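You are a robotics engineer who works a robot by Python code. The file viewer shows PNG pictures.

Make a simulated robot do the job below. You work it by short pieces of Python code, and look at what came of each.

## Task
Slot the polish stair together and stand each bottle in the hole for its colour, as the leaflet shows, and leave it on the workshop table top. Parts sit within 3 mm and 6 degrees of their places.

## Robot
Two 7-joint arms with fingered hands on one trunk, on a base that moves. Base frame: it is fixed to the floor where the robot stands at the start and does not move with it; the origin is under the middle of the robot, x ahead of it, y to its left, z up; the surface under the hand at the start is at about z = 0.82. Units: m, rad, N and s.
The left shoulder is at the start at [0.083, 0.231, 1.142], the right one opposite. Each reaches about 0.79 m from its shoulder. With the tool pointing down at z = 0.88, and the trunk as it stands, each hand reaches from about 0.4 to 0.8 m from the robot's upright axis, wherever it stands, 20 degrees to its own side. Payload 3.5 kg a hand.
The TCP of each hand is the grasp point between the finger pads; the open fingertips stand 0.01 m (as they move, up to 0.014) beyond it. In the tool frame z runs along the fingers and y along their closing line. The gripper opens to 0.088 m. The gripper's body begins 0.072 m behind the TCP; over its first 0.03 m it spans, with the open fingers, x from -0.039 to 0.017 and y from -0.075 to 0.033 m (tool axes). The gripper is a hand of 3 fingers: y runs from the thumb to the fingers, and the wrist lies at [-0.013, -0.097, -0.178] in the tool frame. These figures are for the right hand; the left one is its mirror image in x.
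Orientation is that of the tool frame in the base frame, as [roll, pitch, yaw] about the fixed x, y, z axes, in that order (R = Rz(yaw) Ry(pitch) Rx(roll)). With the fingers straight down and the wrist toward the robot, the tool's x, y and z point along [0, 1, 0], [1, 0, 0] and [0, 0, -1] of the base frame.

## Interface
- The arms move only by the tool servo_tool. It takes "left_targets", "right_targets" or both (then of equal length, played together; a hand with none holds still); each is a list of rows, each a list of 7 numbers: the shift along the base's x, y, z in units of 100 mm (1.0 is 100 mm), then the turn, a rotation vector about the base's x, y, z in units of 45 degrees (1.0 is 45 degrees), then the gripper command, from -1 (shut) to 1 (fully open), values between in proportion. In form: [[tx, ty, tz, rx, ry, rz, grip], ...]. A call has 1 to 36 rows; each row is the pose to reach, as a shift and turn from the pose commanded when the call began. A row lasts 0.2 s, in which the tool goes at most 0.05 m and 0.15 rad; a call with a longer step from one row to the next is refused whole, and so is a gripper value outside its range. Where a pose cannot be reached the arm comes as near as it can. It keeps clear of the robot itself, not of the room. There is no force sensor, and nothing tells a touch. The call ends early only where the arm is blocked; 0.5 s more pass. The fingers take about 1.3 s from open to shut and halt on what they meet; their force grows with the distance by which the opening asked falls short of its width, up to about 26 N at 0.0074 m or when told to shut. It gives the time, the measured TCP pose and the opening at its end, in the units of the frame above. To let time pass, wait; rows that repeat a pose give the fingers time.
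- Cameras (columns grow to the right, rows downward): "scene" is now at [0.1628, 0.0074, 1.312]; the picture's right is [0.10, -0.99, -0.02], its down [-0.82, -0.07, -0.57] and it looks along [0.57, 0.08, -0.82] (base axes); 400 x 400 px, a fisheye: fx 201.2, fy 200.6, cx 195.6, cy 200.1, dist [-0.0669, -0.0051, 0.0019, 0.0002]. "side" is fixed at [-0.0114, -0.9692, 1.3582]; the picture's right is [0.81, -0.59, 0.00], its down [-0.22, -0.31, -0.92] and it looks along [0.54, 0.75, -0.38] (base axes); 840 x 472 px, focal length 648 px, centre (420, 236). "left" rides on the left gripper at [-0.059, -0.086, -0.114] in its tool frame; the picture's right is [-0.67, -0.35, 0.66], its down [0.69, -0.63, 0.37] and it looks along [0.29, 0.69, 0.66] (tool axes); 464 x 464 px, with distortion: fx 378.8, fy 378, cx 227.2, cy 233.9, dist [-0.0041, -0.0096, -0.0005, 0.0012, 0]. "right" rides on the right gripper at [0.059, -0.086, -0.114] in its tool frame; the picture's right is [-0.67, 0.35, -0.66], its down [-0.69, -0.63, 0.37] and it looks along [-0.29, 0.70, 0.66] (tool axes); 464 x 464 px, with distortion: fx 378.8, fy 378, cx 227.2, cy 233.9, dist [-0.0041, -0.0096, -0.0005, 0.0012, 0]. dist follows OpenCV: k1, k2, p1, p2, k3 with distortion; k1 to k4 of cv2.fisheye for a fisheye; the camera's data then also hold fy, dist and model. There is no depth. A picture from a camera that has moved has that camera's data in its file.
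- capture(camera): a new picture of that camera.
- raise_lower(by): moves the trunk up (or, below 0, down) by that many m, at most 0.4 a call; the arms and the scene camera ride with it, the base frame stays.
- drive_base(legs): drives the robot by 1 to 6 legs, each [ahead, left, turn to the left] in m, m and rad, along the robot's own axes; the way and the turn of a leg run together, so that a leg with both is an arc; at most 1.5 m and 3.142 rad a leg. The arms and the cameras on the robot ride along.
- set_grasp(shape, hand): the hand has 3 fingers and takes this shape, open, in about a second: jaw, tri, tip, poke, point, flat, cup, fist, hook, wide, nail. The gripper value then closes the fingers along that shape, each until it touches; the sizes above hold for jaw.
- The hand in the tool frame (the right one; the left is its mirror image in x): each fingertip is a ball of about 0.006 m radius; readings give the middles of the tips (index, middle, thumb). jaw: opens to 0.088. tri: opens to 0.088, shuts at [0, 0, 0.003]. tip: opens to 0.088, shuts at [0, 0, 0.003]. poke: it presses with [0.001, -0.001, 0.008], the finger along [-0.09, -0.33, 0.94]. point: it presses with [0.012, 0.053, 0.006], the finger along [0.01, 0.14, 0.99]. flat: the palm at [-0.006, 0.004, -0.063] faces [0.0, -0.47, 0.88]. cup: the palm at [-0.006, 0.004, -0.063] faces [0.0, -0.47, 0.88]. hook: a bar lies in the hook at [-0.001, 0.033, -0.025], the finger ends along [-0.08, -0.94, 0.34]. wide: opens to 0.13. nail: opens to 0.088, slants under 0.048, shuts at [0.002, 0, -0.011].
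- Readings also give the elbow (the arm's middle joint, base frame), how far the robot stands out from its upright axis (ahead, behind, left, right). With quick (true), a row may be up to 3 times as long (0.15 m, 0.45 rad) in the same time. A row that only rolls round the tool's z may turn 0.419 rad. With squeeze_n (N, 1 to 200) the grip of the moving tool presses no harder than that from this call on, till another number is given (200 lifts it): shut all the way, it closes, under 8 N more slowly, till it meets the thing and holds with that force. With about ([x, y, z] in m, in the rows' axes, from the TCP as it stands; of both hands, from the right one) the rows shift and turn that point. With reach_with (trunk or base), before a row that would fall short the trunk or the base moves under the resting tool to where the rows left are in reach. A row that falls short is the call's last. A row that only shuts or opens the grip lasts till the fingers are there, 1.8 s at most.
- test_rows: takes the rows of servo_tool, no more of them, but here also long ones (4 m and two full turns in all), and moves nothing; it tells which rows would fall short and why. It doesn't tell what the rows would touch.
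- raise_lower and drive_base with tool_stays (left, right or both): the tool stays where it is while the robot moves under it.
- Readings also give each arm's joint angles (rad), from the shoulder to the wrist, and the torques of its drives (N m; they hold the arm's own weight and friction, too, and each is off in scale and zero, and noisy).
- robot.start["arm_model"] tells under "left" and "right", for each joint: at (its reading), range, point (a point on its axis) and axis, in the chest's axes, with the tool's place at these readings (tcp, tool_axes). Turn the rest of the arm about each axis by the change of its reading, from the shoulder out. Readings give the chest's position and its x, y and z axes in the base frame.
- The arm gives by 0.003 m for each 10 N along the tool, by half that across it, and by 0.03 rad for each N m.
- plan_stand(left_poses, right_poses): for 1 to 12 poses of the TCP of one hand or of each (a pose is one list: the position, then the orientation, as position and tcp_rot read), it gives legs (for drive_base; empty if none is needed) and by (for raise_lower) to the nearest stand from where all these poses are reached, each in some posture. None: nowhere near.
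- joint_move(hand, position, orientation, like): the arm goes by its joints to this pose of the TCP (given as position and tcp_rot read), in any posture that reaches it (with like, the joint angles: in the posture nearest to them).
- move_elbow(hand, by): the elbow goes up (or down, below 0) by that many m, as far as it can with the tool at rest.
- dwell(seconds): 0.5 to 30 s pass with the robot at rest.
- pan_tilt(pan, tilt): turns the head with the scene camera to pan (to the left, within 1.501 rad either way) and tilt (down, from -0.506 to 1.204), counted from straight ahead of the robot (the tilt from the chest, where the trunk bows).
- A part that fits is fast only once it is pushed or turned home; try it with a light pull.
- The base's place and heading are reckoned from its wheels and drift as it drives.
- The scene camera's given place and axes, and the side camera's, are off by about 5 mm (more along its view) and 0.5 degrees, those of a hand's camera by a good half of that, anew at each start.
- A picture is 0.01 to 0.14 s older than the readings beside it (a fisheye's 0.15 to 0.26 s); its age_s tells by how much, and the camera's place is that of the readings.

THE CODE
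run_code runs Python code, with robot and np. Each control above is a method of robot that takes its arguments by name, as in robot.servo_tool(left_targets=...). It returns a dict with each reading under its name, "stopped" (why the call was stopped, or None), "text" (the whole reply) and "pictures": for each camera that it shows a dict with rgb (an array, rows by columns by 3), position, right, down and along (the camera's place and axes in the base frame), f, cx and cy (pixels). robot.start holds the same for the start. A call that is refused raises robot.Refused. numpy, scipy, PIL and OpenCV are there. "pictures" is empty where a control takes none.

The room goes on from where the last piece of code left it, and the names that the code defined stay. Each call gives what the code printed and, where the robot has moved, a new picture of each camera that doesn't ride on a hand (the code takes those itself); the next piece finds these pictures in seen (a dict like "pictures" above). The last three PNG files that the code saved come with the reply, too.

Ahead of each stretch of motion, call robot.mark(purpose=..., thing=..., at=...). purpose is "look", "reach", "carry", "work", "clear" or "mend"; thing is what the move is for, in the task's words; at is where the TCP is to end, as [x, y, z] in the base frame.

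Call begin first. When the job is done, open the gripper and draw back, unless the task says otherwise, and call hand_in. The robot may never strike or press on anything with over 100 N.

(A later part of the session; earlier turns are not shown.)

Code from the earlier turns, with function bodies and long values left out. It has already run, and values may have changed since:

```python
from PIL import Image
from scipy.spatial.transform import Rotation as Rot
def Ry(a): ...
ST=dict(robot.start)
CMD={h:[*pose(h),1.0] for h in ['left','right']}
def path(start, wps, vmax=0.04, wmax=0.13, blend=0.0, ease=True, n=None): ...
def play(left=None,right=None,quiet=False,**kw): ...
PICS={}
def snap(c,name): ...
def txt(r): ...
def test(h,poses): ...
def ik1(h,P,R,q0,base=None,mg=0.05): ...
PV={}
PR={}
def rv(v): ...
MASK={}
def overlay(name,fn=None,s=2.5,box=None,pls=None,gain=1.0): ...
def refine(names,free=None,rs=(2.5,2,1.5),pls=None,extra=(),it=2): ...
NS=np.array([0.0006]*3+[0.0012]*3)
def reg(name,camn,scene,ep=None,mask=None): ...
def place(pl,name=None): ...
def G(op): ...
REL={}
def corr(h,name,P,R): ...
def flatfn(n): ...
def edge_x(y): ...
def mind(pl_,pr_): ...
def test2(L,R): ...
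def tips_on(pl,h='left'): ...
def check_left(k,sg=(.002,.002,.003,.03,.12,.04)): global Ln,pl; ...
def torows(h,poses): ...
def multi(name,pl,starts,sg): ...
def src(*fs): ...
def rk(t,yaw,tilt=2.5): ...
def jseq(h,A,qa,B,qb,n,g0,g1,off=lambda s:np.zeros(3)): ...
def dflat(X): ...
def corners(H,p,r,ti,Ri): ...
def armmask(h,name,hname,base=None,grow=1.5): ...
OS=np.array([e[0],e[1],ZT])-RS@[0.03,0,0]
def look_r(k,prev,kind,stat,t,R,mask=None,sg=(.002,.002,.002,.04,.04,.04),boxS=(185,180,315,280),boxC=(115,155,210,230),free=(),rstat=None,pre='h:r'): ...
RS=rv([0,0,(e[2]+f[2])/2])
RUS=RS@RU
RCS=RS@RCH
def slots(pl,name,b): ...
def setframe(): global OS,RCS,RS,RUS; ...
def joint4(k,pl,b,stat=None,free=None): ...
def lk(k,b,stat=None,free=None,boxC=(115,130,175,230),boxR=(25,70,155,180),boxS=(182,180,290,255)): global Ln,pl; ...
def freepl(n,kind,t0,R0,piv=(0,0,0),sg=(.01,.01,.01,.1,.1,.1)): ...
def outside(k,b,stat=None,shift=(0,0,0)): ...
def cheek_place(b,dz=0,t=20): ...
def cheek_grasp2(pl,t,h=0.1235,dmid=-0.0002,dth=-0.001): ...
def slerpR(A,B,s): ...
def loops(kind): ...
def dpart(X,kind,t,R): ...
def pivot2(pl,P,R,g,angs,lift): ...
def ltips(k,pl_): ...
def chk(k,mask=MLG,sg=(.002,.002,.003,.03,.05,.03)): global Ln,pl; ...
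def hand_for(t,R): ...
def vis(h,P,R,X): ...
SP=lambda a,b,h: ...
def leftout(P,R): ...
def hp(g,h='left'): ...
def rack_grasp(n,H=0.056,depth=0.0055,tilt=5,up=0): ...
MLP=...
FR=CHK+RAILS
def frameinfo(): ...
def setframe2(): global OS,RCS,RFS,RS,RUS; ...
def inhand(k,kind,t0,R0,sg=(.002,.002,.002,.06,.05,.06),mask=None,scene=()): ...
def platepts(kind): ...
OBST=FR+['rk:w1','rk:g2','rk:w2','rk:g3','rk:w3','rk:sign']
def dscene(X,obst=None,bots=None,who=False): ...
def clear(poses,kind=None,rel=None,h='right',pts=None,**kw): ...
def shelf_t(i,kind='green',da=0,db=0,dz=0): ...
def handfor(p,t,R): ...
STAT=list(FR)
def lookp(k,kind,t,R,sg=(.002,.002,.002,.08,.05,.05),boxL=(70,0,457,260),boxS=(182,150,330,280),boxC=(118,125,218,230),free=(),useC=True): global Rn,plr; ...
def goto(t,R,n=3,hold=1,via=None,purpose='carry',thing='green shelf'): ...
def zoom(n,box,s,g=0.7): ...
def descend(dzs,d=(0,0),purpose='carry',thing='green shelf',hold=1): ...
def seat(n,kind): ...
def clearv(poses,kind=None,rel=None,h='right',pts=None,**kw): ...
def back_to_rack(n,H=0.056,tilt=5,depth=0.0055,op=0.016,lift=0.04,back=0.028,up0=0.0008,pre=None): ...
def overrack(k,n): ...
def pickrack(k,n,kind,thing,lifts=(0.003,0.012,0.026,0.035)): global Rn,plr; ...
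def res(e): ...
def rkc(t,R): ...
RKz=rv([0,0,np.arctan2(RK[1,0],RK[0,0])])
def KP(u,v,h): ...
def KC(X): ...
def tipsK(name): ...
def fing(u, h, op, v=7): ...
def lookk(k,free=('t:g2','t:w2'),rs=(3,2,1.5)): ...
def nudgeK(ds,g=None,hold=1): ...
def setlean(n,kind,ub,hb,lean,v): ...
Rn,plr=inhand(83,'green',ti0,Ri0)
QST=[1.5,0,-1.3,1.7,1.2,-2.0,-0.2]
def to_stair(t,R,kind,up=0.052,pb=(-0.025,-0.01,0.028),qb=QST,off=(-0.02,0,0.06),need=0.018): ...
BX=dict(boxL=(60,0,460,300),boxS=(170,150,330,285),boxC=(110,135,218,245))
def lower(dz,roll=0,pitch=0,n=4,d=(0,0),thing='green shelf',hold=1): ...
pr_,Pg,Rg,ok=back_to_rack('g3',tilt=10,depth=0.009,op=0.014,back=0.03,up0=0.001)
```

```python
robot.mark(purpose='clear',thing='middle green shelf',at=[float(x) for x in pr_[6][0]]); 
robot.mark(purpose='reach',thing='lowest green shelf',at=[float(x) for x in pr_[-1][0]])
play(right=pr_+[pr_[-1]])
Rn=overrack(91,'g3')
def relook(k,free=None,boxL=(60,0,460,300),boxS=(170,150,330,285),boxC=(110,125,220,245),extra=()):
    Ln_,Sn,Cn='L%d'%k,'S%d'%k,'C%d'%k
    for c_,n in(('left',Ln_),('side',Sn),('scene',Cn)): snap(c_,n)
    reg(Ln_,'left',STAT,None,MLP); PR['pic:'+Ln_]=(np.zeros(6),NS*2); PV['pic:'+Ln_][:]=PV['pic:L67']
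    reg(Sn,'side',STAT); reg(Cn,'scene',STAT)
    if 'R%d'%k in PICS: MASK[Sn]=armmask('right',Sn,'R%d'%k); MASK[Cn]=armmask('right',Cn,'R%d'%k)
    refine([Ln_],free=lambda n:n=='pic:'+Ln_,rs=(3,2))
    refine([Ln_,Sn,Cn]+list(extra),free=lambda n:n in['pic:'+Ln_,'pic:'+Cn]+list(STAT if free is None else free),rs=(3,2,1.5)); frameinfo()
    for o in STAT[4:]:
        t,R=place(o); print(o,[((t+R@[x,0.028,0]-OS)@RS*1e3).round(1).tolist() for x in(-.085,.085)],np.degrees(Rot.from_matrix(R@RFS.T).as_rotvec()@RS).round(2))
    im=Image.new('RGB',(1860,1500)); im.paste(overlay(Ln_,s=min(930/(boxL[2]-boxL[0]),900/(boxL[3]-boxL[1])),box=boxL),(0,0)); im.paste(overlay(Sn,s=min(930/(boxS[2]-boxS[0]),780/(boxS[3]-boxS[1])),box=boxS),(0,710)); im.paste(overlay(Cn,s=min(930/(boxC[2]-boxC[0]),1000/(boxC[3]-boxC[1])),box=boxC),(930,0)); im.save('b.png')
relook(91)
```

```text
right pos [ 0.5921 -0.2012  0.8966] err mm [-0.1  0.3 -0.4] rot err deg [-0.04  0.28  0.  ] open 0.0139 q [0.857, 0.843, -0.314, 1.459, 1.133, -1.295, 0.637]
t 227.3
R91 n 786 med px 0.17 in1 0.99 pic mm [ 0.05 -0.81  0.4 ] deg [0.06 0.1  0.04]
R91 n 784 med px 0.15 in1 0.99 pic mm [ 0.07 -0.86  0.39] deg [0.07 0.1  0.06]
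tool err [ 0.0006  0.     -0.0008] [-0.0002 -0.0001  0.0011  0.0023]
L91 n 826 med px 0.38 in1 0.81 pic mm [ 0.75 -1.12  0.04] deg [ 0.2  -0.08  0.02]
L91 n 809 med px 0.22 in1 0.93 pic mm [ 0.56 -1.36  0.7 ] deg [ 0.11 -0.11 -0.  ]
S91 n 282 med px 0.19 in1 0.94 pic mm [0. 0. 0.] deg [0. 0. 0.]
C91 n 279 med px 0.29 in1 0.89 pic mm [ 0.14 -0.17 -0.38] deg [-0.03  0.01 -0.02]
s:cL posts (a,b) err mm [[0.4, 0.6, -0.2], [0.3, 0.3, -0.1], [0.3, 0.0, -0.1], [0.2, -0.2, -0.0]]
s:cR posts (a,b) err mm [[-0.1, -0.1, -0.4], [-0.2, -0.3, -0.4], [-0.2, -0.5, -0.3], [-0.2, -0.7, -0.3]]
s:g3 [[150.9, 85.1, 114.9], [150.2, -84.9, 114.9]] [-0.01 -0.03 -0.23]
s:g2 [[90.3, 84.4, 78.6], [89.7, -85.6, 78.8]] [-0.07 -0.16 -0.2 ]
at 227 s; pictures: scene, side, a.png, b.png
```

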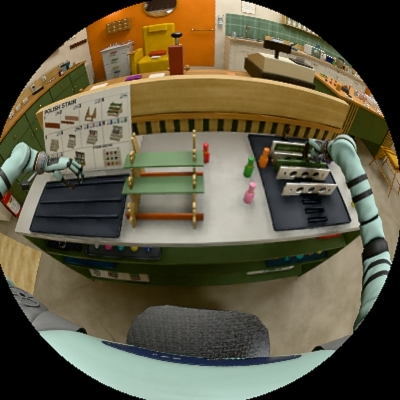

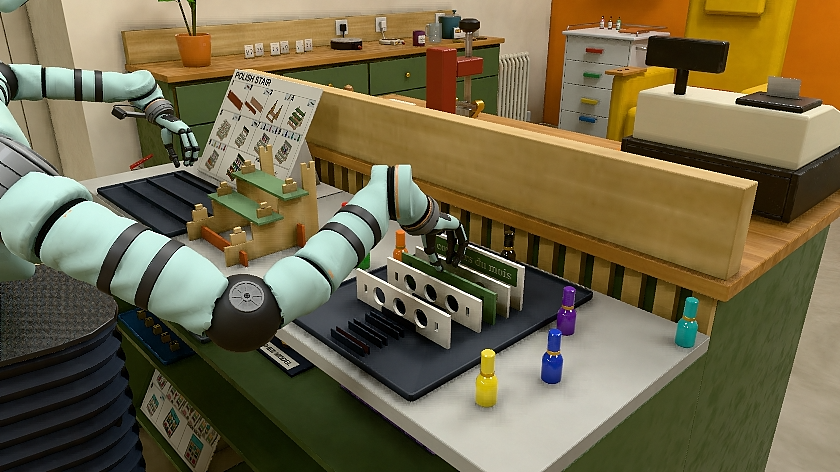

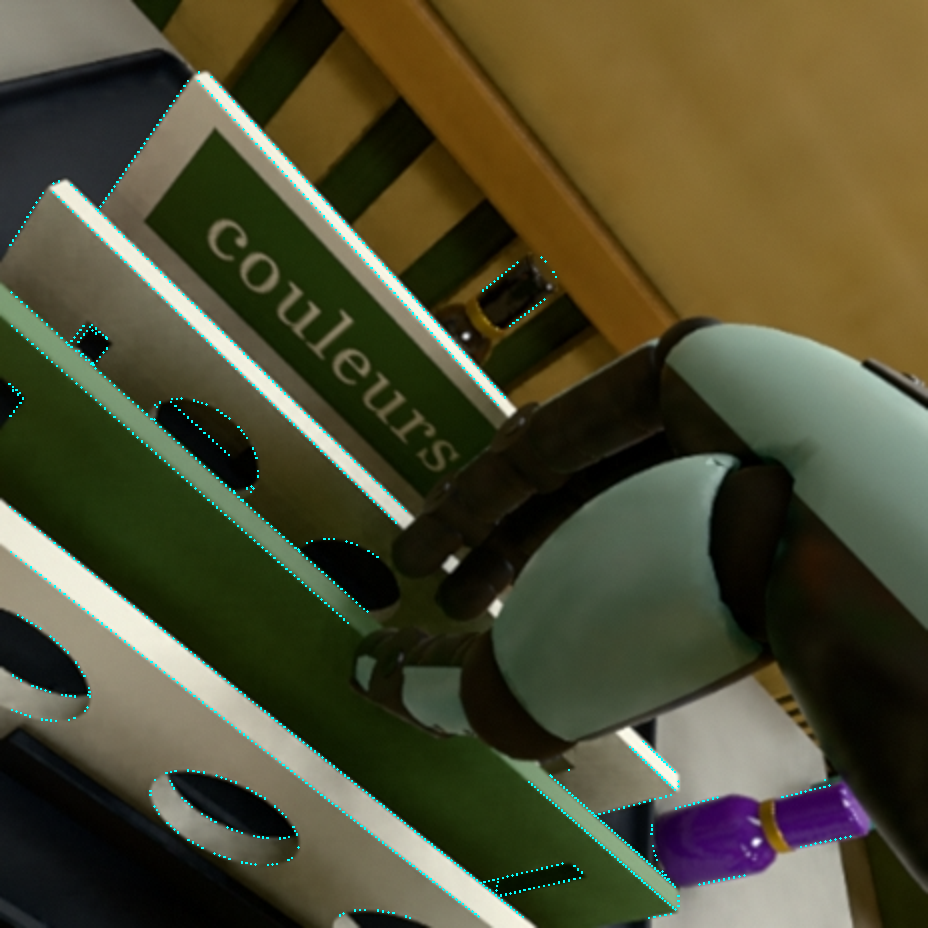

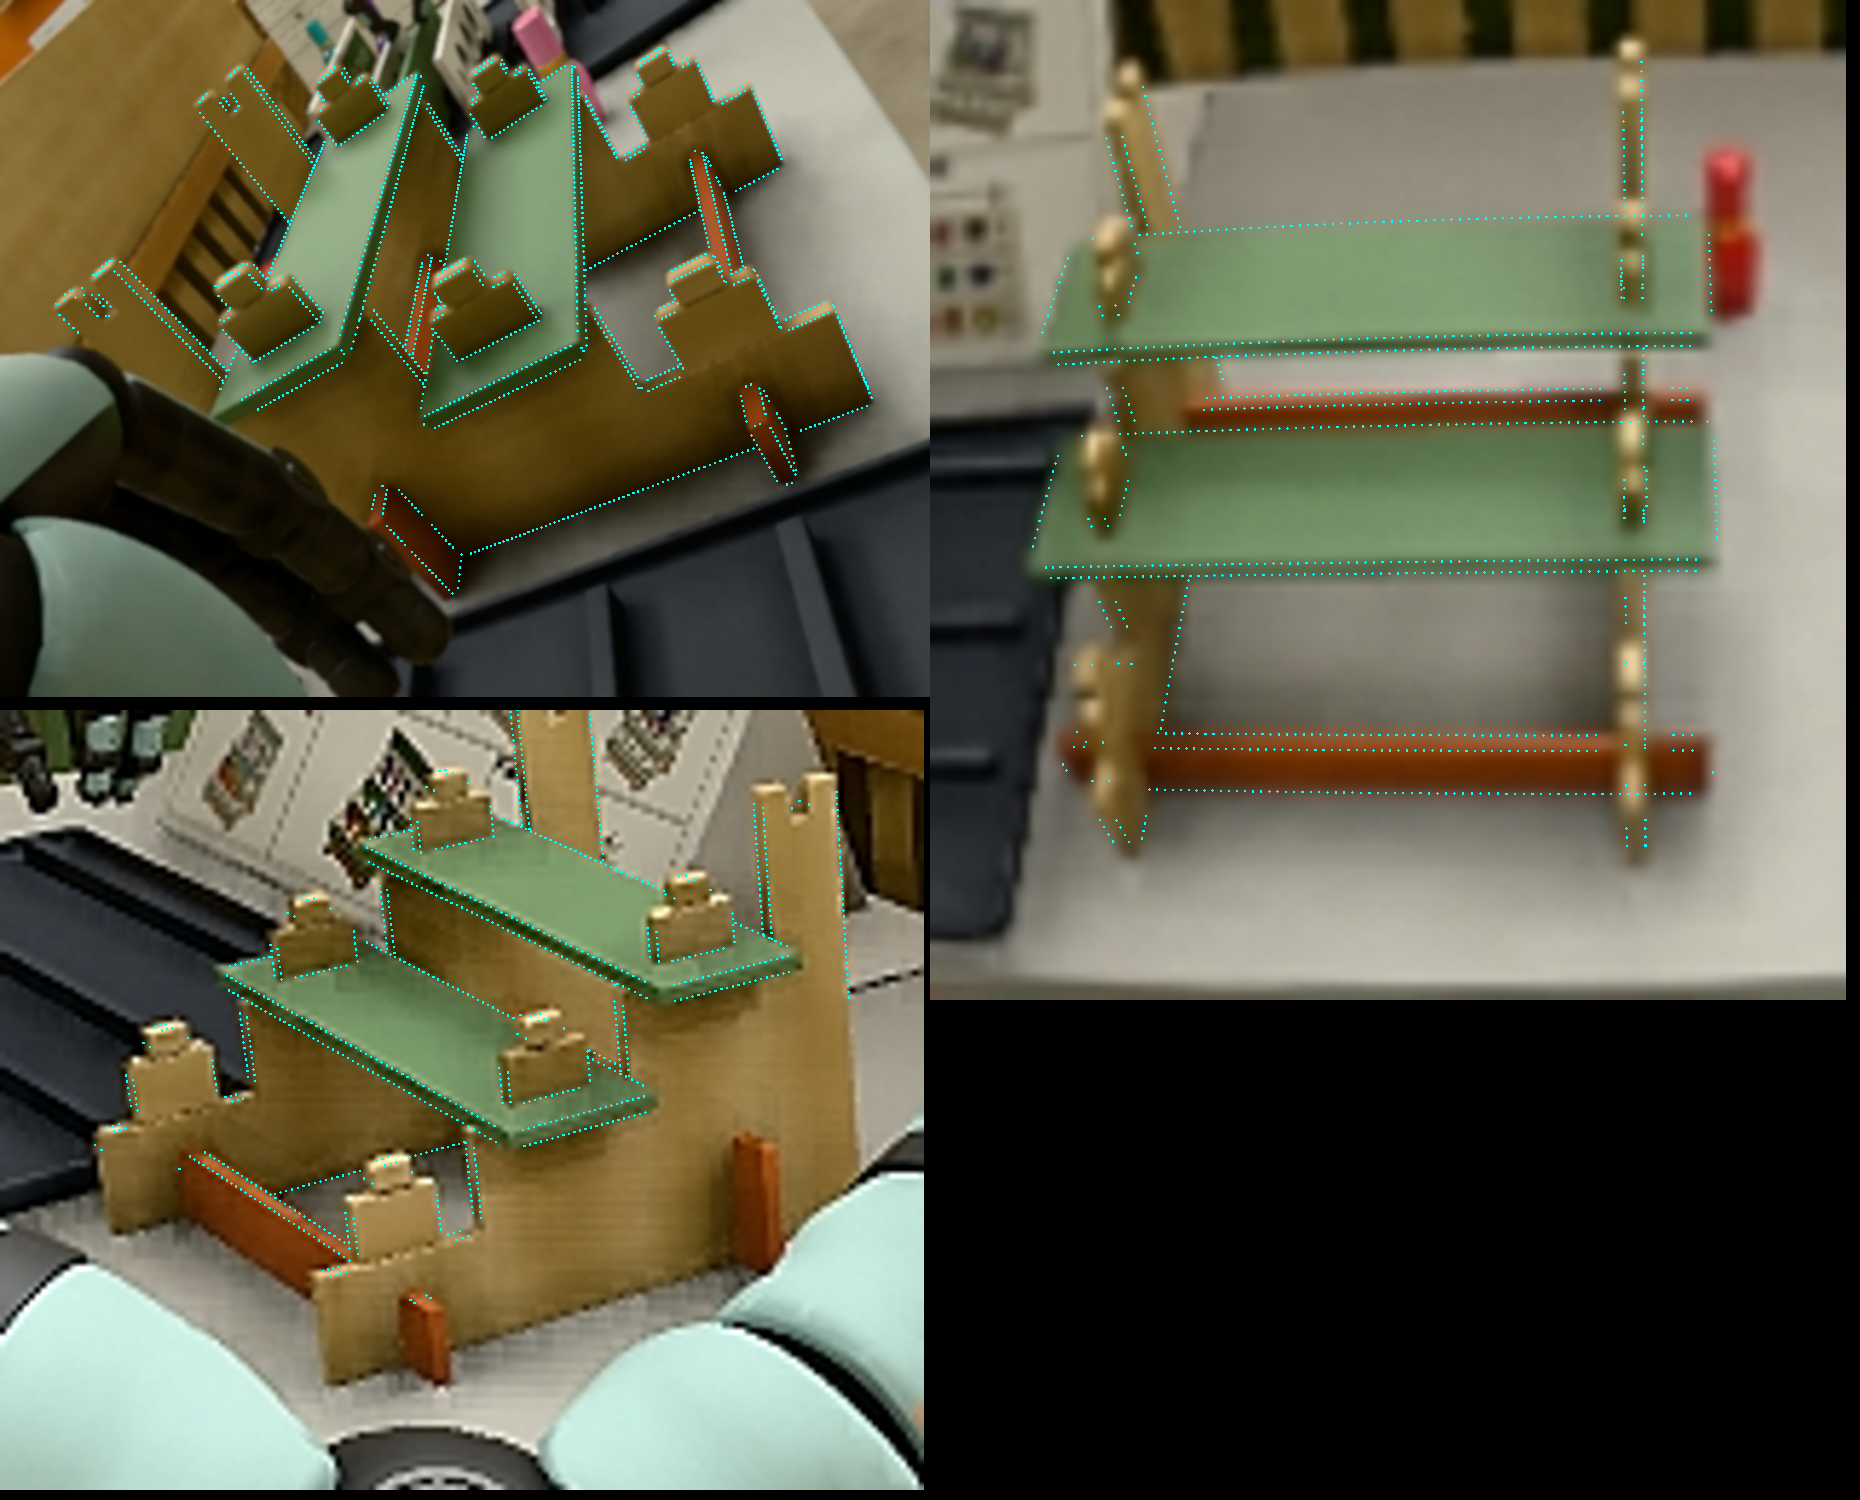

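```python
t,R=place('rk:g3'); ti,Ri=Rg.T@(t-Pg),Rg.T@R
for pitch in(0,5):
  for dz in(0.044,0):
    Rt=RS@Ry(pitch)@RS.T@RFS; Rh=Rt@Ri.T; Ph=shelf_t(0,dz=dz)-Rh@ti
    q,e=ik1('right',Ph,Rh,[1.4,0.1,-1.45,1.8,1.1,-2.0,-0.6]); print(pitch,dz,Ph.round(3),np.round(q,2),round(e,4))
    r=robot.test_rows(right_targets=torows('right',[(Ph,Rh,-1)])); print(txt(r))
print([j['range'] for j in robot.start['arm_model']['right']['joints']] if 'joints' in robot.start['arm_model']['right'] else robot.start['arm_model']['right'].keys())
```

```text
0 0.044 [0.342 0.241 0.909] [ 1.49  0.06 -1.37  1.82  1.39 -2.33 -0.47] 0.0
every row is in reach
0 0 [0.342 0.241 0.865] [ 1.43  0.05 -1.46  1.76  1.24 -2.2  -0.53] 0.0
every row is in reach
5 0.044 [0.342 0.241 0.913] [ 1.5   0.07 -1.32  1.81  1.48 -2.3  -0.51] 0.0
every row is in reach
5 0 [0.342 0.241 0.869] [ 1.44  0.06 -1.41  1.76  1.33 -2.18 -0.57] 0.0
every row is in reach
dict_keys(['at', 'range', 'point', 'axis', 'slides', 'tcp', 'tool_axes'])
at 227 s; pictures: scene, side
```

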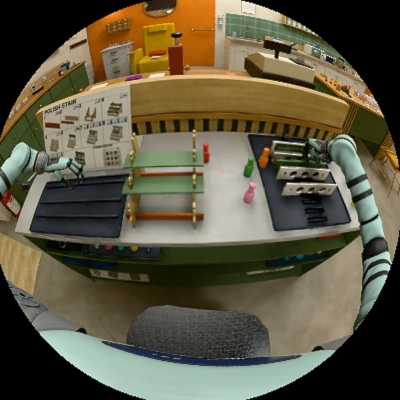

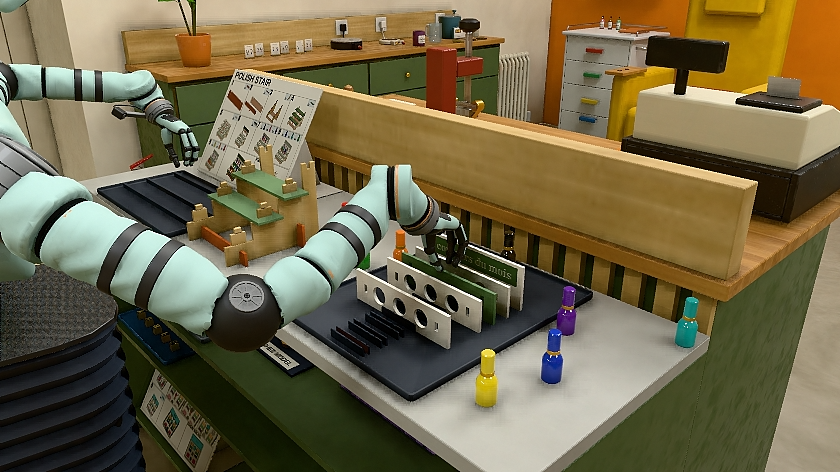

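```python
print(robot.start['arm_model']['right']['range'])
def pickrack(k,n,kind,thing,du=-0.0005):
    global Rn,plr
    Pc,Rc=corr('right','R%d'%k,Pg,Rg); g=CMD['right'][2]; Pc=Pc+RKz@[du,0,0]
    robot.mark(purpose='reach',thing=thing,at=[float(x) for x in Pc])
    g1=G(0.0032)
    play(right=[(Pc+[0,0,z],Rc,g) for z in(0.015,0.007,0.002,0)]+[(Pc,Rc,g1)]); print('opening',ST['right_opening'],ST['right_fingertips'])
    t,R=place('rk:'+n)
    robot.mark(purpose='carry',thing=thing,at=[float(x) for x in Pc+[0,0,0.022]])
    play(right=[(Pc+[0,0,0.022*s],Rc,g1) for s in(0.12,0.3,0.5,0.75,1.0)]); print('opening',ST['right_opening'])
    OBST.remove('rk:'+n)
    Rn,plr=inhand(k+1,kind,Rg.T@(t-Pg),Rg.T@R)
pickrack(91,'g3','green','lowest green shelf')
```

```text
[[-1.15192, 2.96706], [-0.40143, 2.56563], [-2.56563, 2.56563], [0.03491, 2.51327], [-2.86234, 2.86234], [-2.86234, 2.86234], [-3.00197, 3.00197]]
right pos [ 0.5918 -0.202   0.871 ] err mm [ 0.7 -0.4 -2.9] rot err deg [ 0.    0.13 -0.06] open 0.0056 q [0.822, 0.822, -0.321, 1.436, 1.086, -1.222, 0.6]
t 230.4
opening 0.0056 [[0.0043, 0.006, 0.0031], [-0.0089, 0.0072, 0.0032], [-0.0007, -0.0076, 0.0016]]
right pos [ 0.5912 -0.2023  0.8952] err mm [ 0.1 -0.7 -0.7] rot err deg [ 0.    0.13 -0.06] open 0.0033 q [0.848, 0.846, -0.312, 1.464, 1.127, -1.283, 0.634]
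t 232.0
opening 0.0033
coarse 0.1
R92 n 319 med px 0.24 in1 0.98 pic mm [0. 0. 0.] deg [0. 0. 0.]
h:r92 mm [ 1.28 -1.29 -0.71] deg [-3.6  -1.37 -0.79]
tips in part frame [[3.6, 44.1, 6.9], [-10.7, 43.8, 8.1], [-0.8, 43.3, -7.9]]
in hand mm [-0.5 -5.9 46. ] deg about tool xyz [ 6.53 -1.43 -0.72] [[0.0043, 0.006, 0.0031], [-0.01, 0.0073, 0.0032], [-0.0003, -0.0088, 0.0021]]
at 232 s; pictures: scene, side, a.png
```

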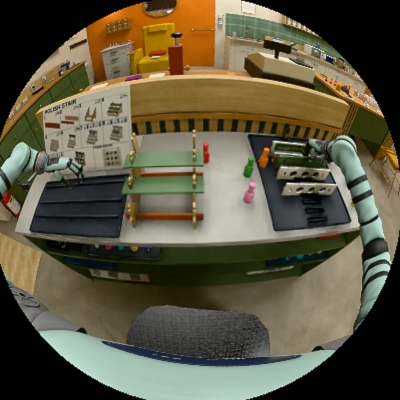

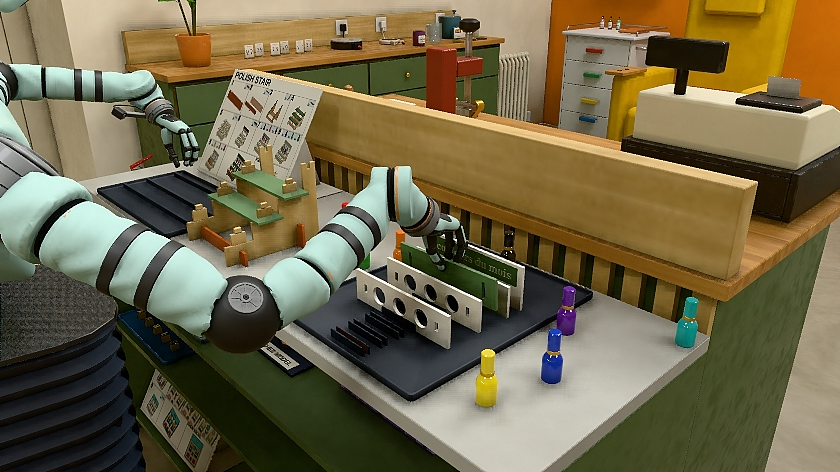

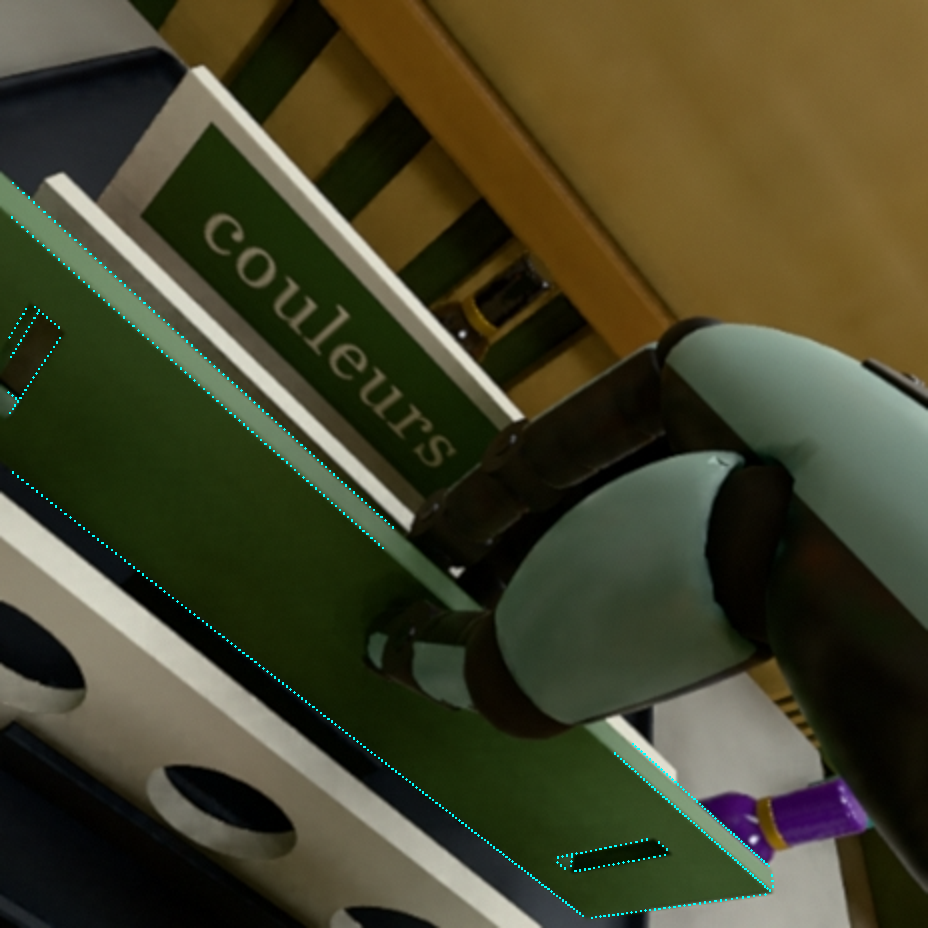

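```python
def firm(k,kind):
    global Rn,plr
    P0,R0_,_=CMD['right']; play(right=[(P0,R0_,-1.0),(P0+[0,0,0.008],R0_,-1.0)])
    Rn,plr=inhand(k,kind,*REL[plr](PV),sg=(.002,.002,.002,.1,.05,.06)); print(ST['right_opening'])
firm(93,'green')
pr_,Ph,ok=to_stair(shelf_t(0,da=-0.011,dz=0.046),RFS,'green',up=0.052,off=(-0.02,0,0.07),qb=[1.49,0.06,-1.37,1.82,1.39,-2.33,-0.47],pb=(-0.015,-0.01,0.035))
```

```text
right pos [ 0.5906 -0.2025  0.903 ] err mm [-0.5 -0.9 -0.9] rot err deg [ 0.    0.13 -0.06] open 0.0018 q [0.86, 0.853, -0.309, 1.47, 1.143, -1.3, 0.641]
t 233.1
coarse 0.08
R93 n 349 med px 0.20 in1 0.99 pic mm [0. 0. 0.] deg [0. 0. 0.]
h:r93 mm [ 0.57  0.61 -0.22] deg [0.17 0.19 2.49]
tips in part frame [[4.5, 43.9, 5.3], [-9.1, 43.6, 7.1], [-0.5, 43.7, -7.2]]
in hand mm [ 0.4 -5.4 45.8] deg about tool xyz [ 6.72 -1.1   1.75] [[0.0055, 0.0051, 0.0029], [-0.0081, 0.0065, 0.0032], [0.0009, -0.0074, 0.0016]]
0.0018
30 [ 1.59  0.05 -1.38  1.92  1.66 -2.59 -0.18]
23prk:w3 21prk:w2 25prk:w2 21prk:w2 24prk:w2 32prk:w2 8p:pink -2p:pink 3p:pink 11p:pink 21p:pink 32p:pink 44p:pink 54hs:cR 52hs:cR 48ps:cR 28ps:cR 24ps:cR 29ps:cR 32ps:cR 31ps:cR 33ps:cR 37ps:cR 41ps:cR 39ps:cL 43ps:cL 32ps:g2 18ps:g2 13ps:g2 13ps:g2
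every row is in reach
at 233 s; pictures: scene, side, a.png
```

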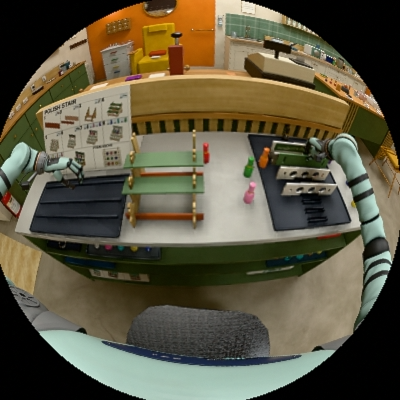

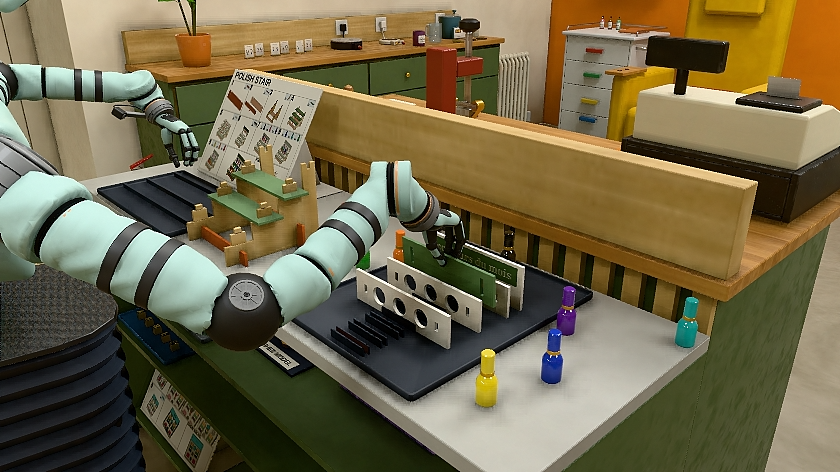

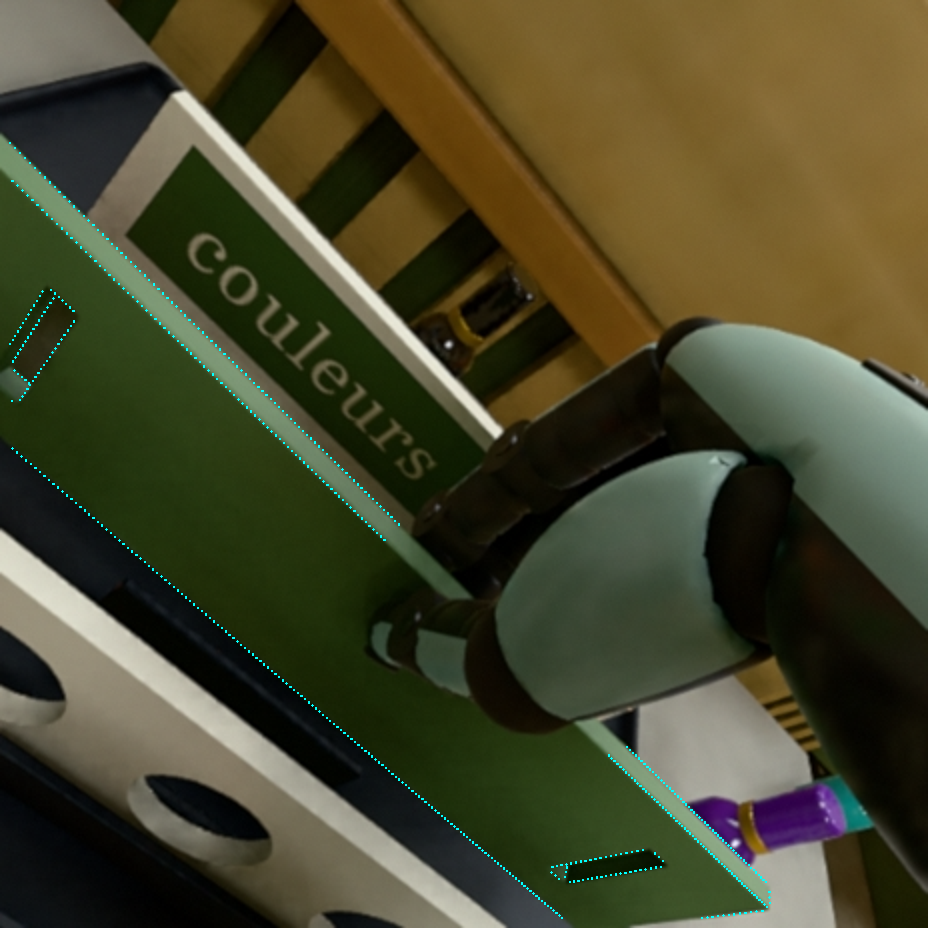

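```python
def to_stair(t,R,kind,up=0.052,pb=(-0.025,-0.01,0.028),qb=QST,need=0.028):
    P0,R0_,g=CMD['right']; Ph,Rh=handfor(plr,t,R)
    best=None
    for k in np.arange(0.04,0.2,0.01):
        Pa0=P0+[0,0,0.02]; Pa=P0+[-0.008,0,up+0.15*(k-0.04)]; Pb=Ph+RS@np.array(pb)
        wp,qa,q2=jseq('right',(Pa,R0_),ST['right_joint angles'],(Pb,Rh),qb,10,g,g,off=lambda s:np.array([-0.01,0,k])*np.sin(np.pi*s**0.85))
        if clearv(path((Pa,R0_,g),wp[:-1],wmax=0.08),kind,REL[plr](PV))[2:].min()>need: break
    pr_=path(CMD['right'],[(Pa0,R0_,g,0.02),(Pa,R0_,g)]+wp+[(Ph,Rh,g,0.018)],wmax=0.14,blend=0.6); pr_+=[pr_[-1]]
    print(len(pr_),round(k,2),np.round(q2,2)); clear(pr_,kind,REL[plr](PV)); r=test('right',pr_); return pr_,Ph,'every row' in r['text']
def pitched(p): return RS@Ry(p)@RS.T@RFS
def slot_t(i,kind,p,**kw):   # origin of a plate pitched by p about its slots' middle
    return shelf_t(i,kind,**kw)+RFS@[0,0.028,0]-pitched(p)@[0,0.028,0]
pr_,Ph,ok=to_stair(slot_t(0,'green',3,da=-0.011,dz=0.046),pitched(3),'green',qb=[1.49,0.06,-1.37,1.82,1.39,-2.33,-0.47],pb=(-0.015,-0.01,0.035))
print([p[0].round(3).tolist() for p in pr_[::2]])
```

```text
30 0.1 [ 1.59  0.06 -1.34  1.92  1.69 -2.57 -0.21]
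23prk:w3 23prk:w2 33prange 43prk:w2 44pgreen 51pgreen 40p:pink 35p:pink 38p:pink 45p:pink 52p:pink 59p:pink 66p:pink 72p:pink 69hs:cR 66ps:cR 46ps:cR 35ps:cR 38ps:cR 42ps:cR 39ps:cR 37ps:cR 38ps:cR 41ps:cR 39ps:cL 42ps:cL 31ps:cL 17ps:g2 12ps:g2 12ps:g2
every row is in reach
[[0.591, -0.202, 0.91], [0.581, -0.193, 0.965], [0.563, -0.129, 0.991], [0.541, -0.07, 1.007], [0.517, -0.018, 1.017], [0.492, 0.026, 1.023], [0.467, 0.065, 1.024], [0.443, 0.098, 1.02], [0.42, 0.128, 1.012], [0.397, 0.155, 1.002], [0.374, 0.179, 0.988], [0.352, 0.2, 0.972], [0.329, 0.22, 0.955], [0.324, 0.235, 0.931], [0.331, 0.242, 0.911]]
at 233 s; pictures: scene, side
```

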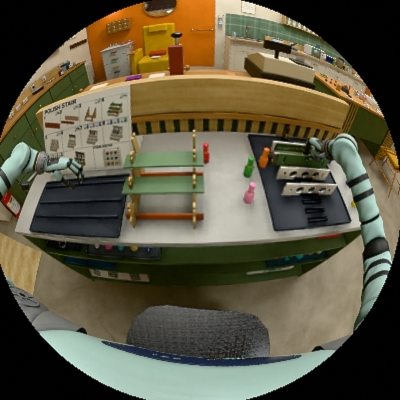

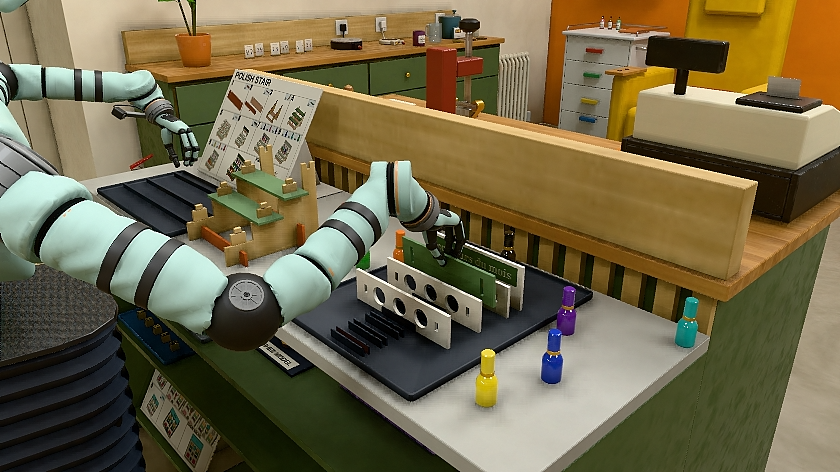

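```python
robot.mark(purpose='carry',thing='lowest green shelf',at=[float(x) for x in Ph])
play(right=pr_)
BX=dict(boxL=(140,0,464,260),boxS=(170,150,330,285),boxC=(110,135,218,245))
lookp(94,'green',slot_t(0,'green',3),pitched(3),**BX); print(ST['right_opening'],ST['right_elbow'])
```

```text
right pos [0.3306 0.2431 0.911 ] err mm [-0.8  1.4 -0.2] rot err deg [ 0.13  0.11 -0.2 ] open 0.0018 q [1.613, 0.04, -1.452, 1.819, 1.503, -2.309, -0.354]
t 239.3
coarse 0.07
R94 n 355 med px 0.13 in1 1.00 pic mm [0. 0. 0.] deg [0. 0. 0.]
h:r94 mm [ 0.01 -0.01 -0.01] deg [-1.95  0.57  0.02]
L94 n 703 med px 0.24 in1 0.90 pic mm [ 0.65 -1.39  0.36] deg [ 0.13 -0.07 -0.01]
R94 n 837 med px 0.18 in1 0.98 pic mm [-1.13  0.12 -0.03] deg [ 0.16 -0.07  0.07]
L94 n 810 med px 0.20 in1 0.92 pic mm [ 0.66 -1.45  0.36] deg [ 0.14 -0.07 -0.02]
S94 n 296 med px 0.19 in1 0.96 pic mm [0. 0. 0.] deg [0. 0. 0.]
C94 n 239 med px 0.27 in1 0.85 pic mm [ 0.03  0.03 -0.38] deg [-0.   -0.   -0.01]
tips in part frame [[4.5, 43.6, 5.3], [-9.0, 43.4, 7.1], [-0.4, 43.9, -7.2]]
in hand deg [ 4.76 -0.39  1.68]
left slot off (a,b,h) [-9.49  0.09 45.58]
right slot off (a,b,h) [-11.64   0.1   45.52]
rot deg [ 0.03  1.92 -0.72]
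0.0018 [0.2865, -0.0157, 1.0673]
at 239 s; pictures: scene, side, a.png
```

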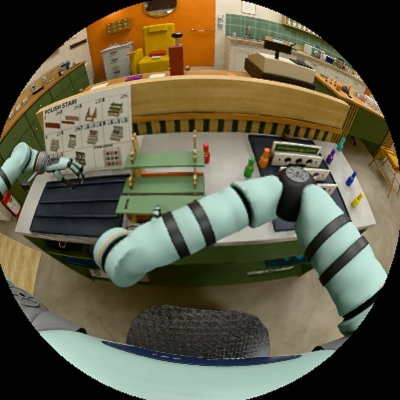

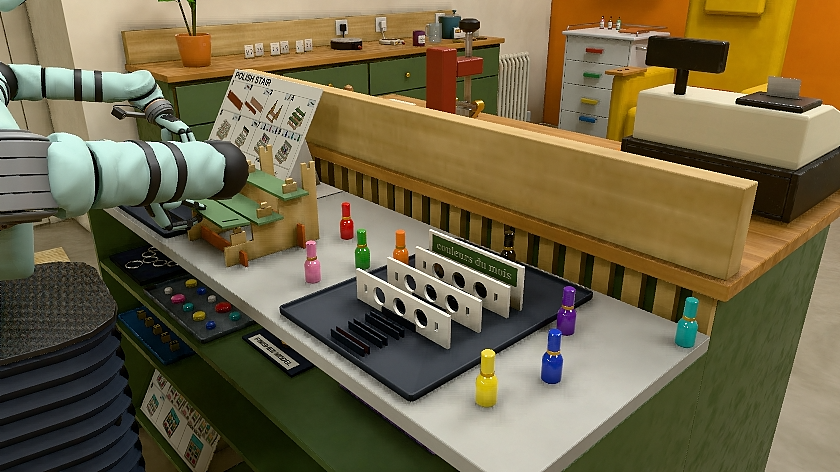

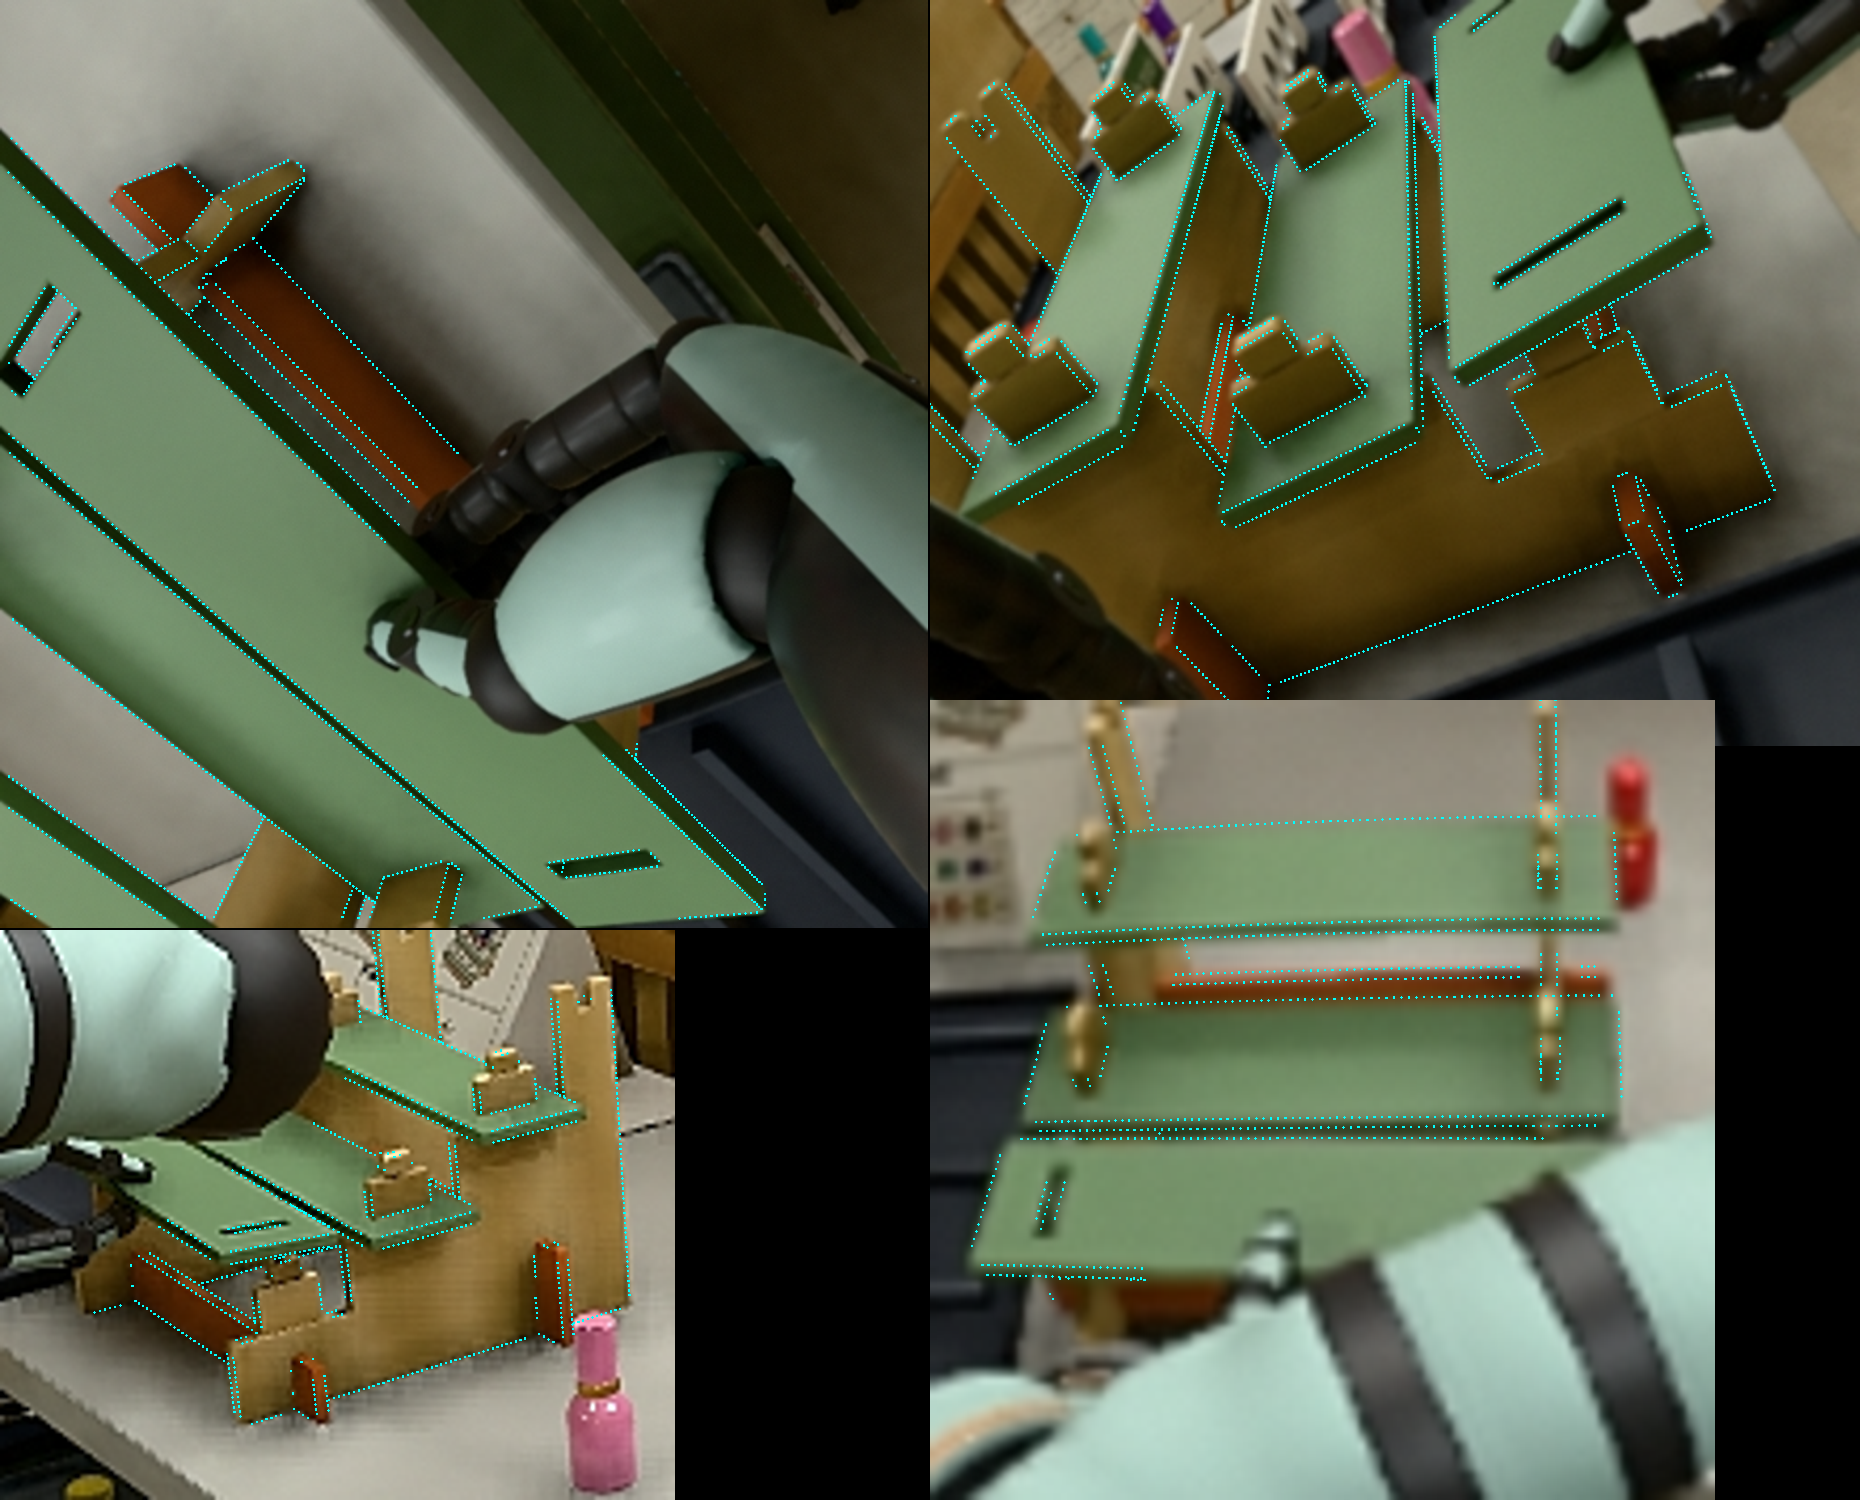

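```python
TH='lowest green shelf'
goto(slot_t(0,'green',3,da=-0.001,db=0.0002,dz=0.0365),pitched(3),n=4,thing=TH)
lookp(95,'green',slot_t(0,'green',3),pitched(3),**BX); print(ST['right_opening'],ST['right_elbow'])
```

```text
move mm [ 9.52 -0.13 -9.67]
right pos [0.3406 0.2443 0.9007] err mm [-0.3  1.7 -0.8] rot err deg [-0.05  0.3  -0.18] open 0.0021 q [1.585, 0.047, -1.478, 1.799, 1.405, -2.262, -0.415]
t 240.4
coarse 0.09
R95 n 356 med px 0.07 in1 1.00 pic mm [0. 0. 0.] deg [0. 0. 0.]
h:r95 mm [0.59 0.19 0.23] deg [ 0.   -0.31  0.11]
L95 n 682 med px 0.27 in1 0.90 pic mm [ 0.87 -1.35  1.11] deg [ 0.08 -0.04 -0.02]
R95 n 824 med px 0.17 in1 0.99 pic mm [-1.88  0.12 -1.4 ] deg [ 0.04 -0.06 -0.06]
L95 n 804 med px 0.22 in1 0.93 pic mm [ 0.92 -1.36  0.92] deg [ 0.09 -0.04 -0.03]
S95 n 266 med px 0.20 in1 0.96 pic mm [0. 0. 0.] deg [0. 0. 0.]
C95 n 234 med px 0.30 in1 0.89 pic mm [ 0.02 -0.07 -0.11] deg [-0.01  0.    0.  ]
tips in part frame [[4.2, 43.7, 5.3], [-8.0, 43.2, 5.0], [-0.8, 43.9, -7.2]]
in hand deg [ 4.68 -0.4   1.6 ]
left slot off (a,b,h) [-0.42 -0.28 36.17]
right slot off (a,b,h) [ 0.25 -0.28 36.88]
rot deg [-0.24  0.27  0.23]
0.0021 [0.288, -0.021, 1.0562]
at 240 s; pictures: scene, side, a.png
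```

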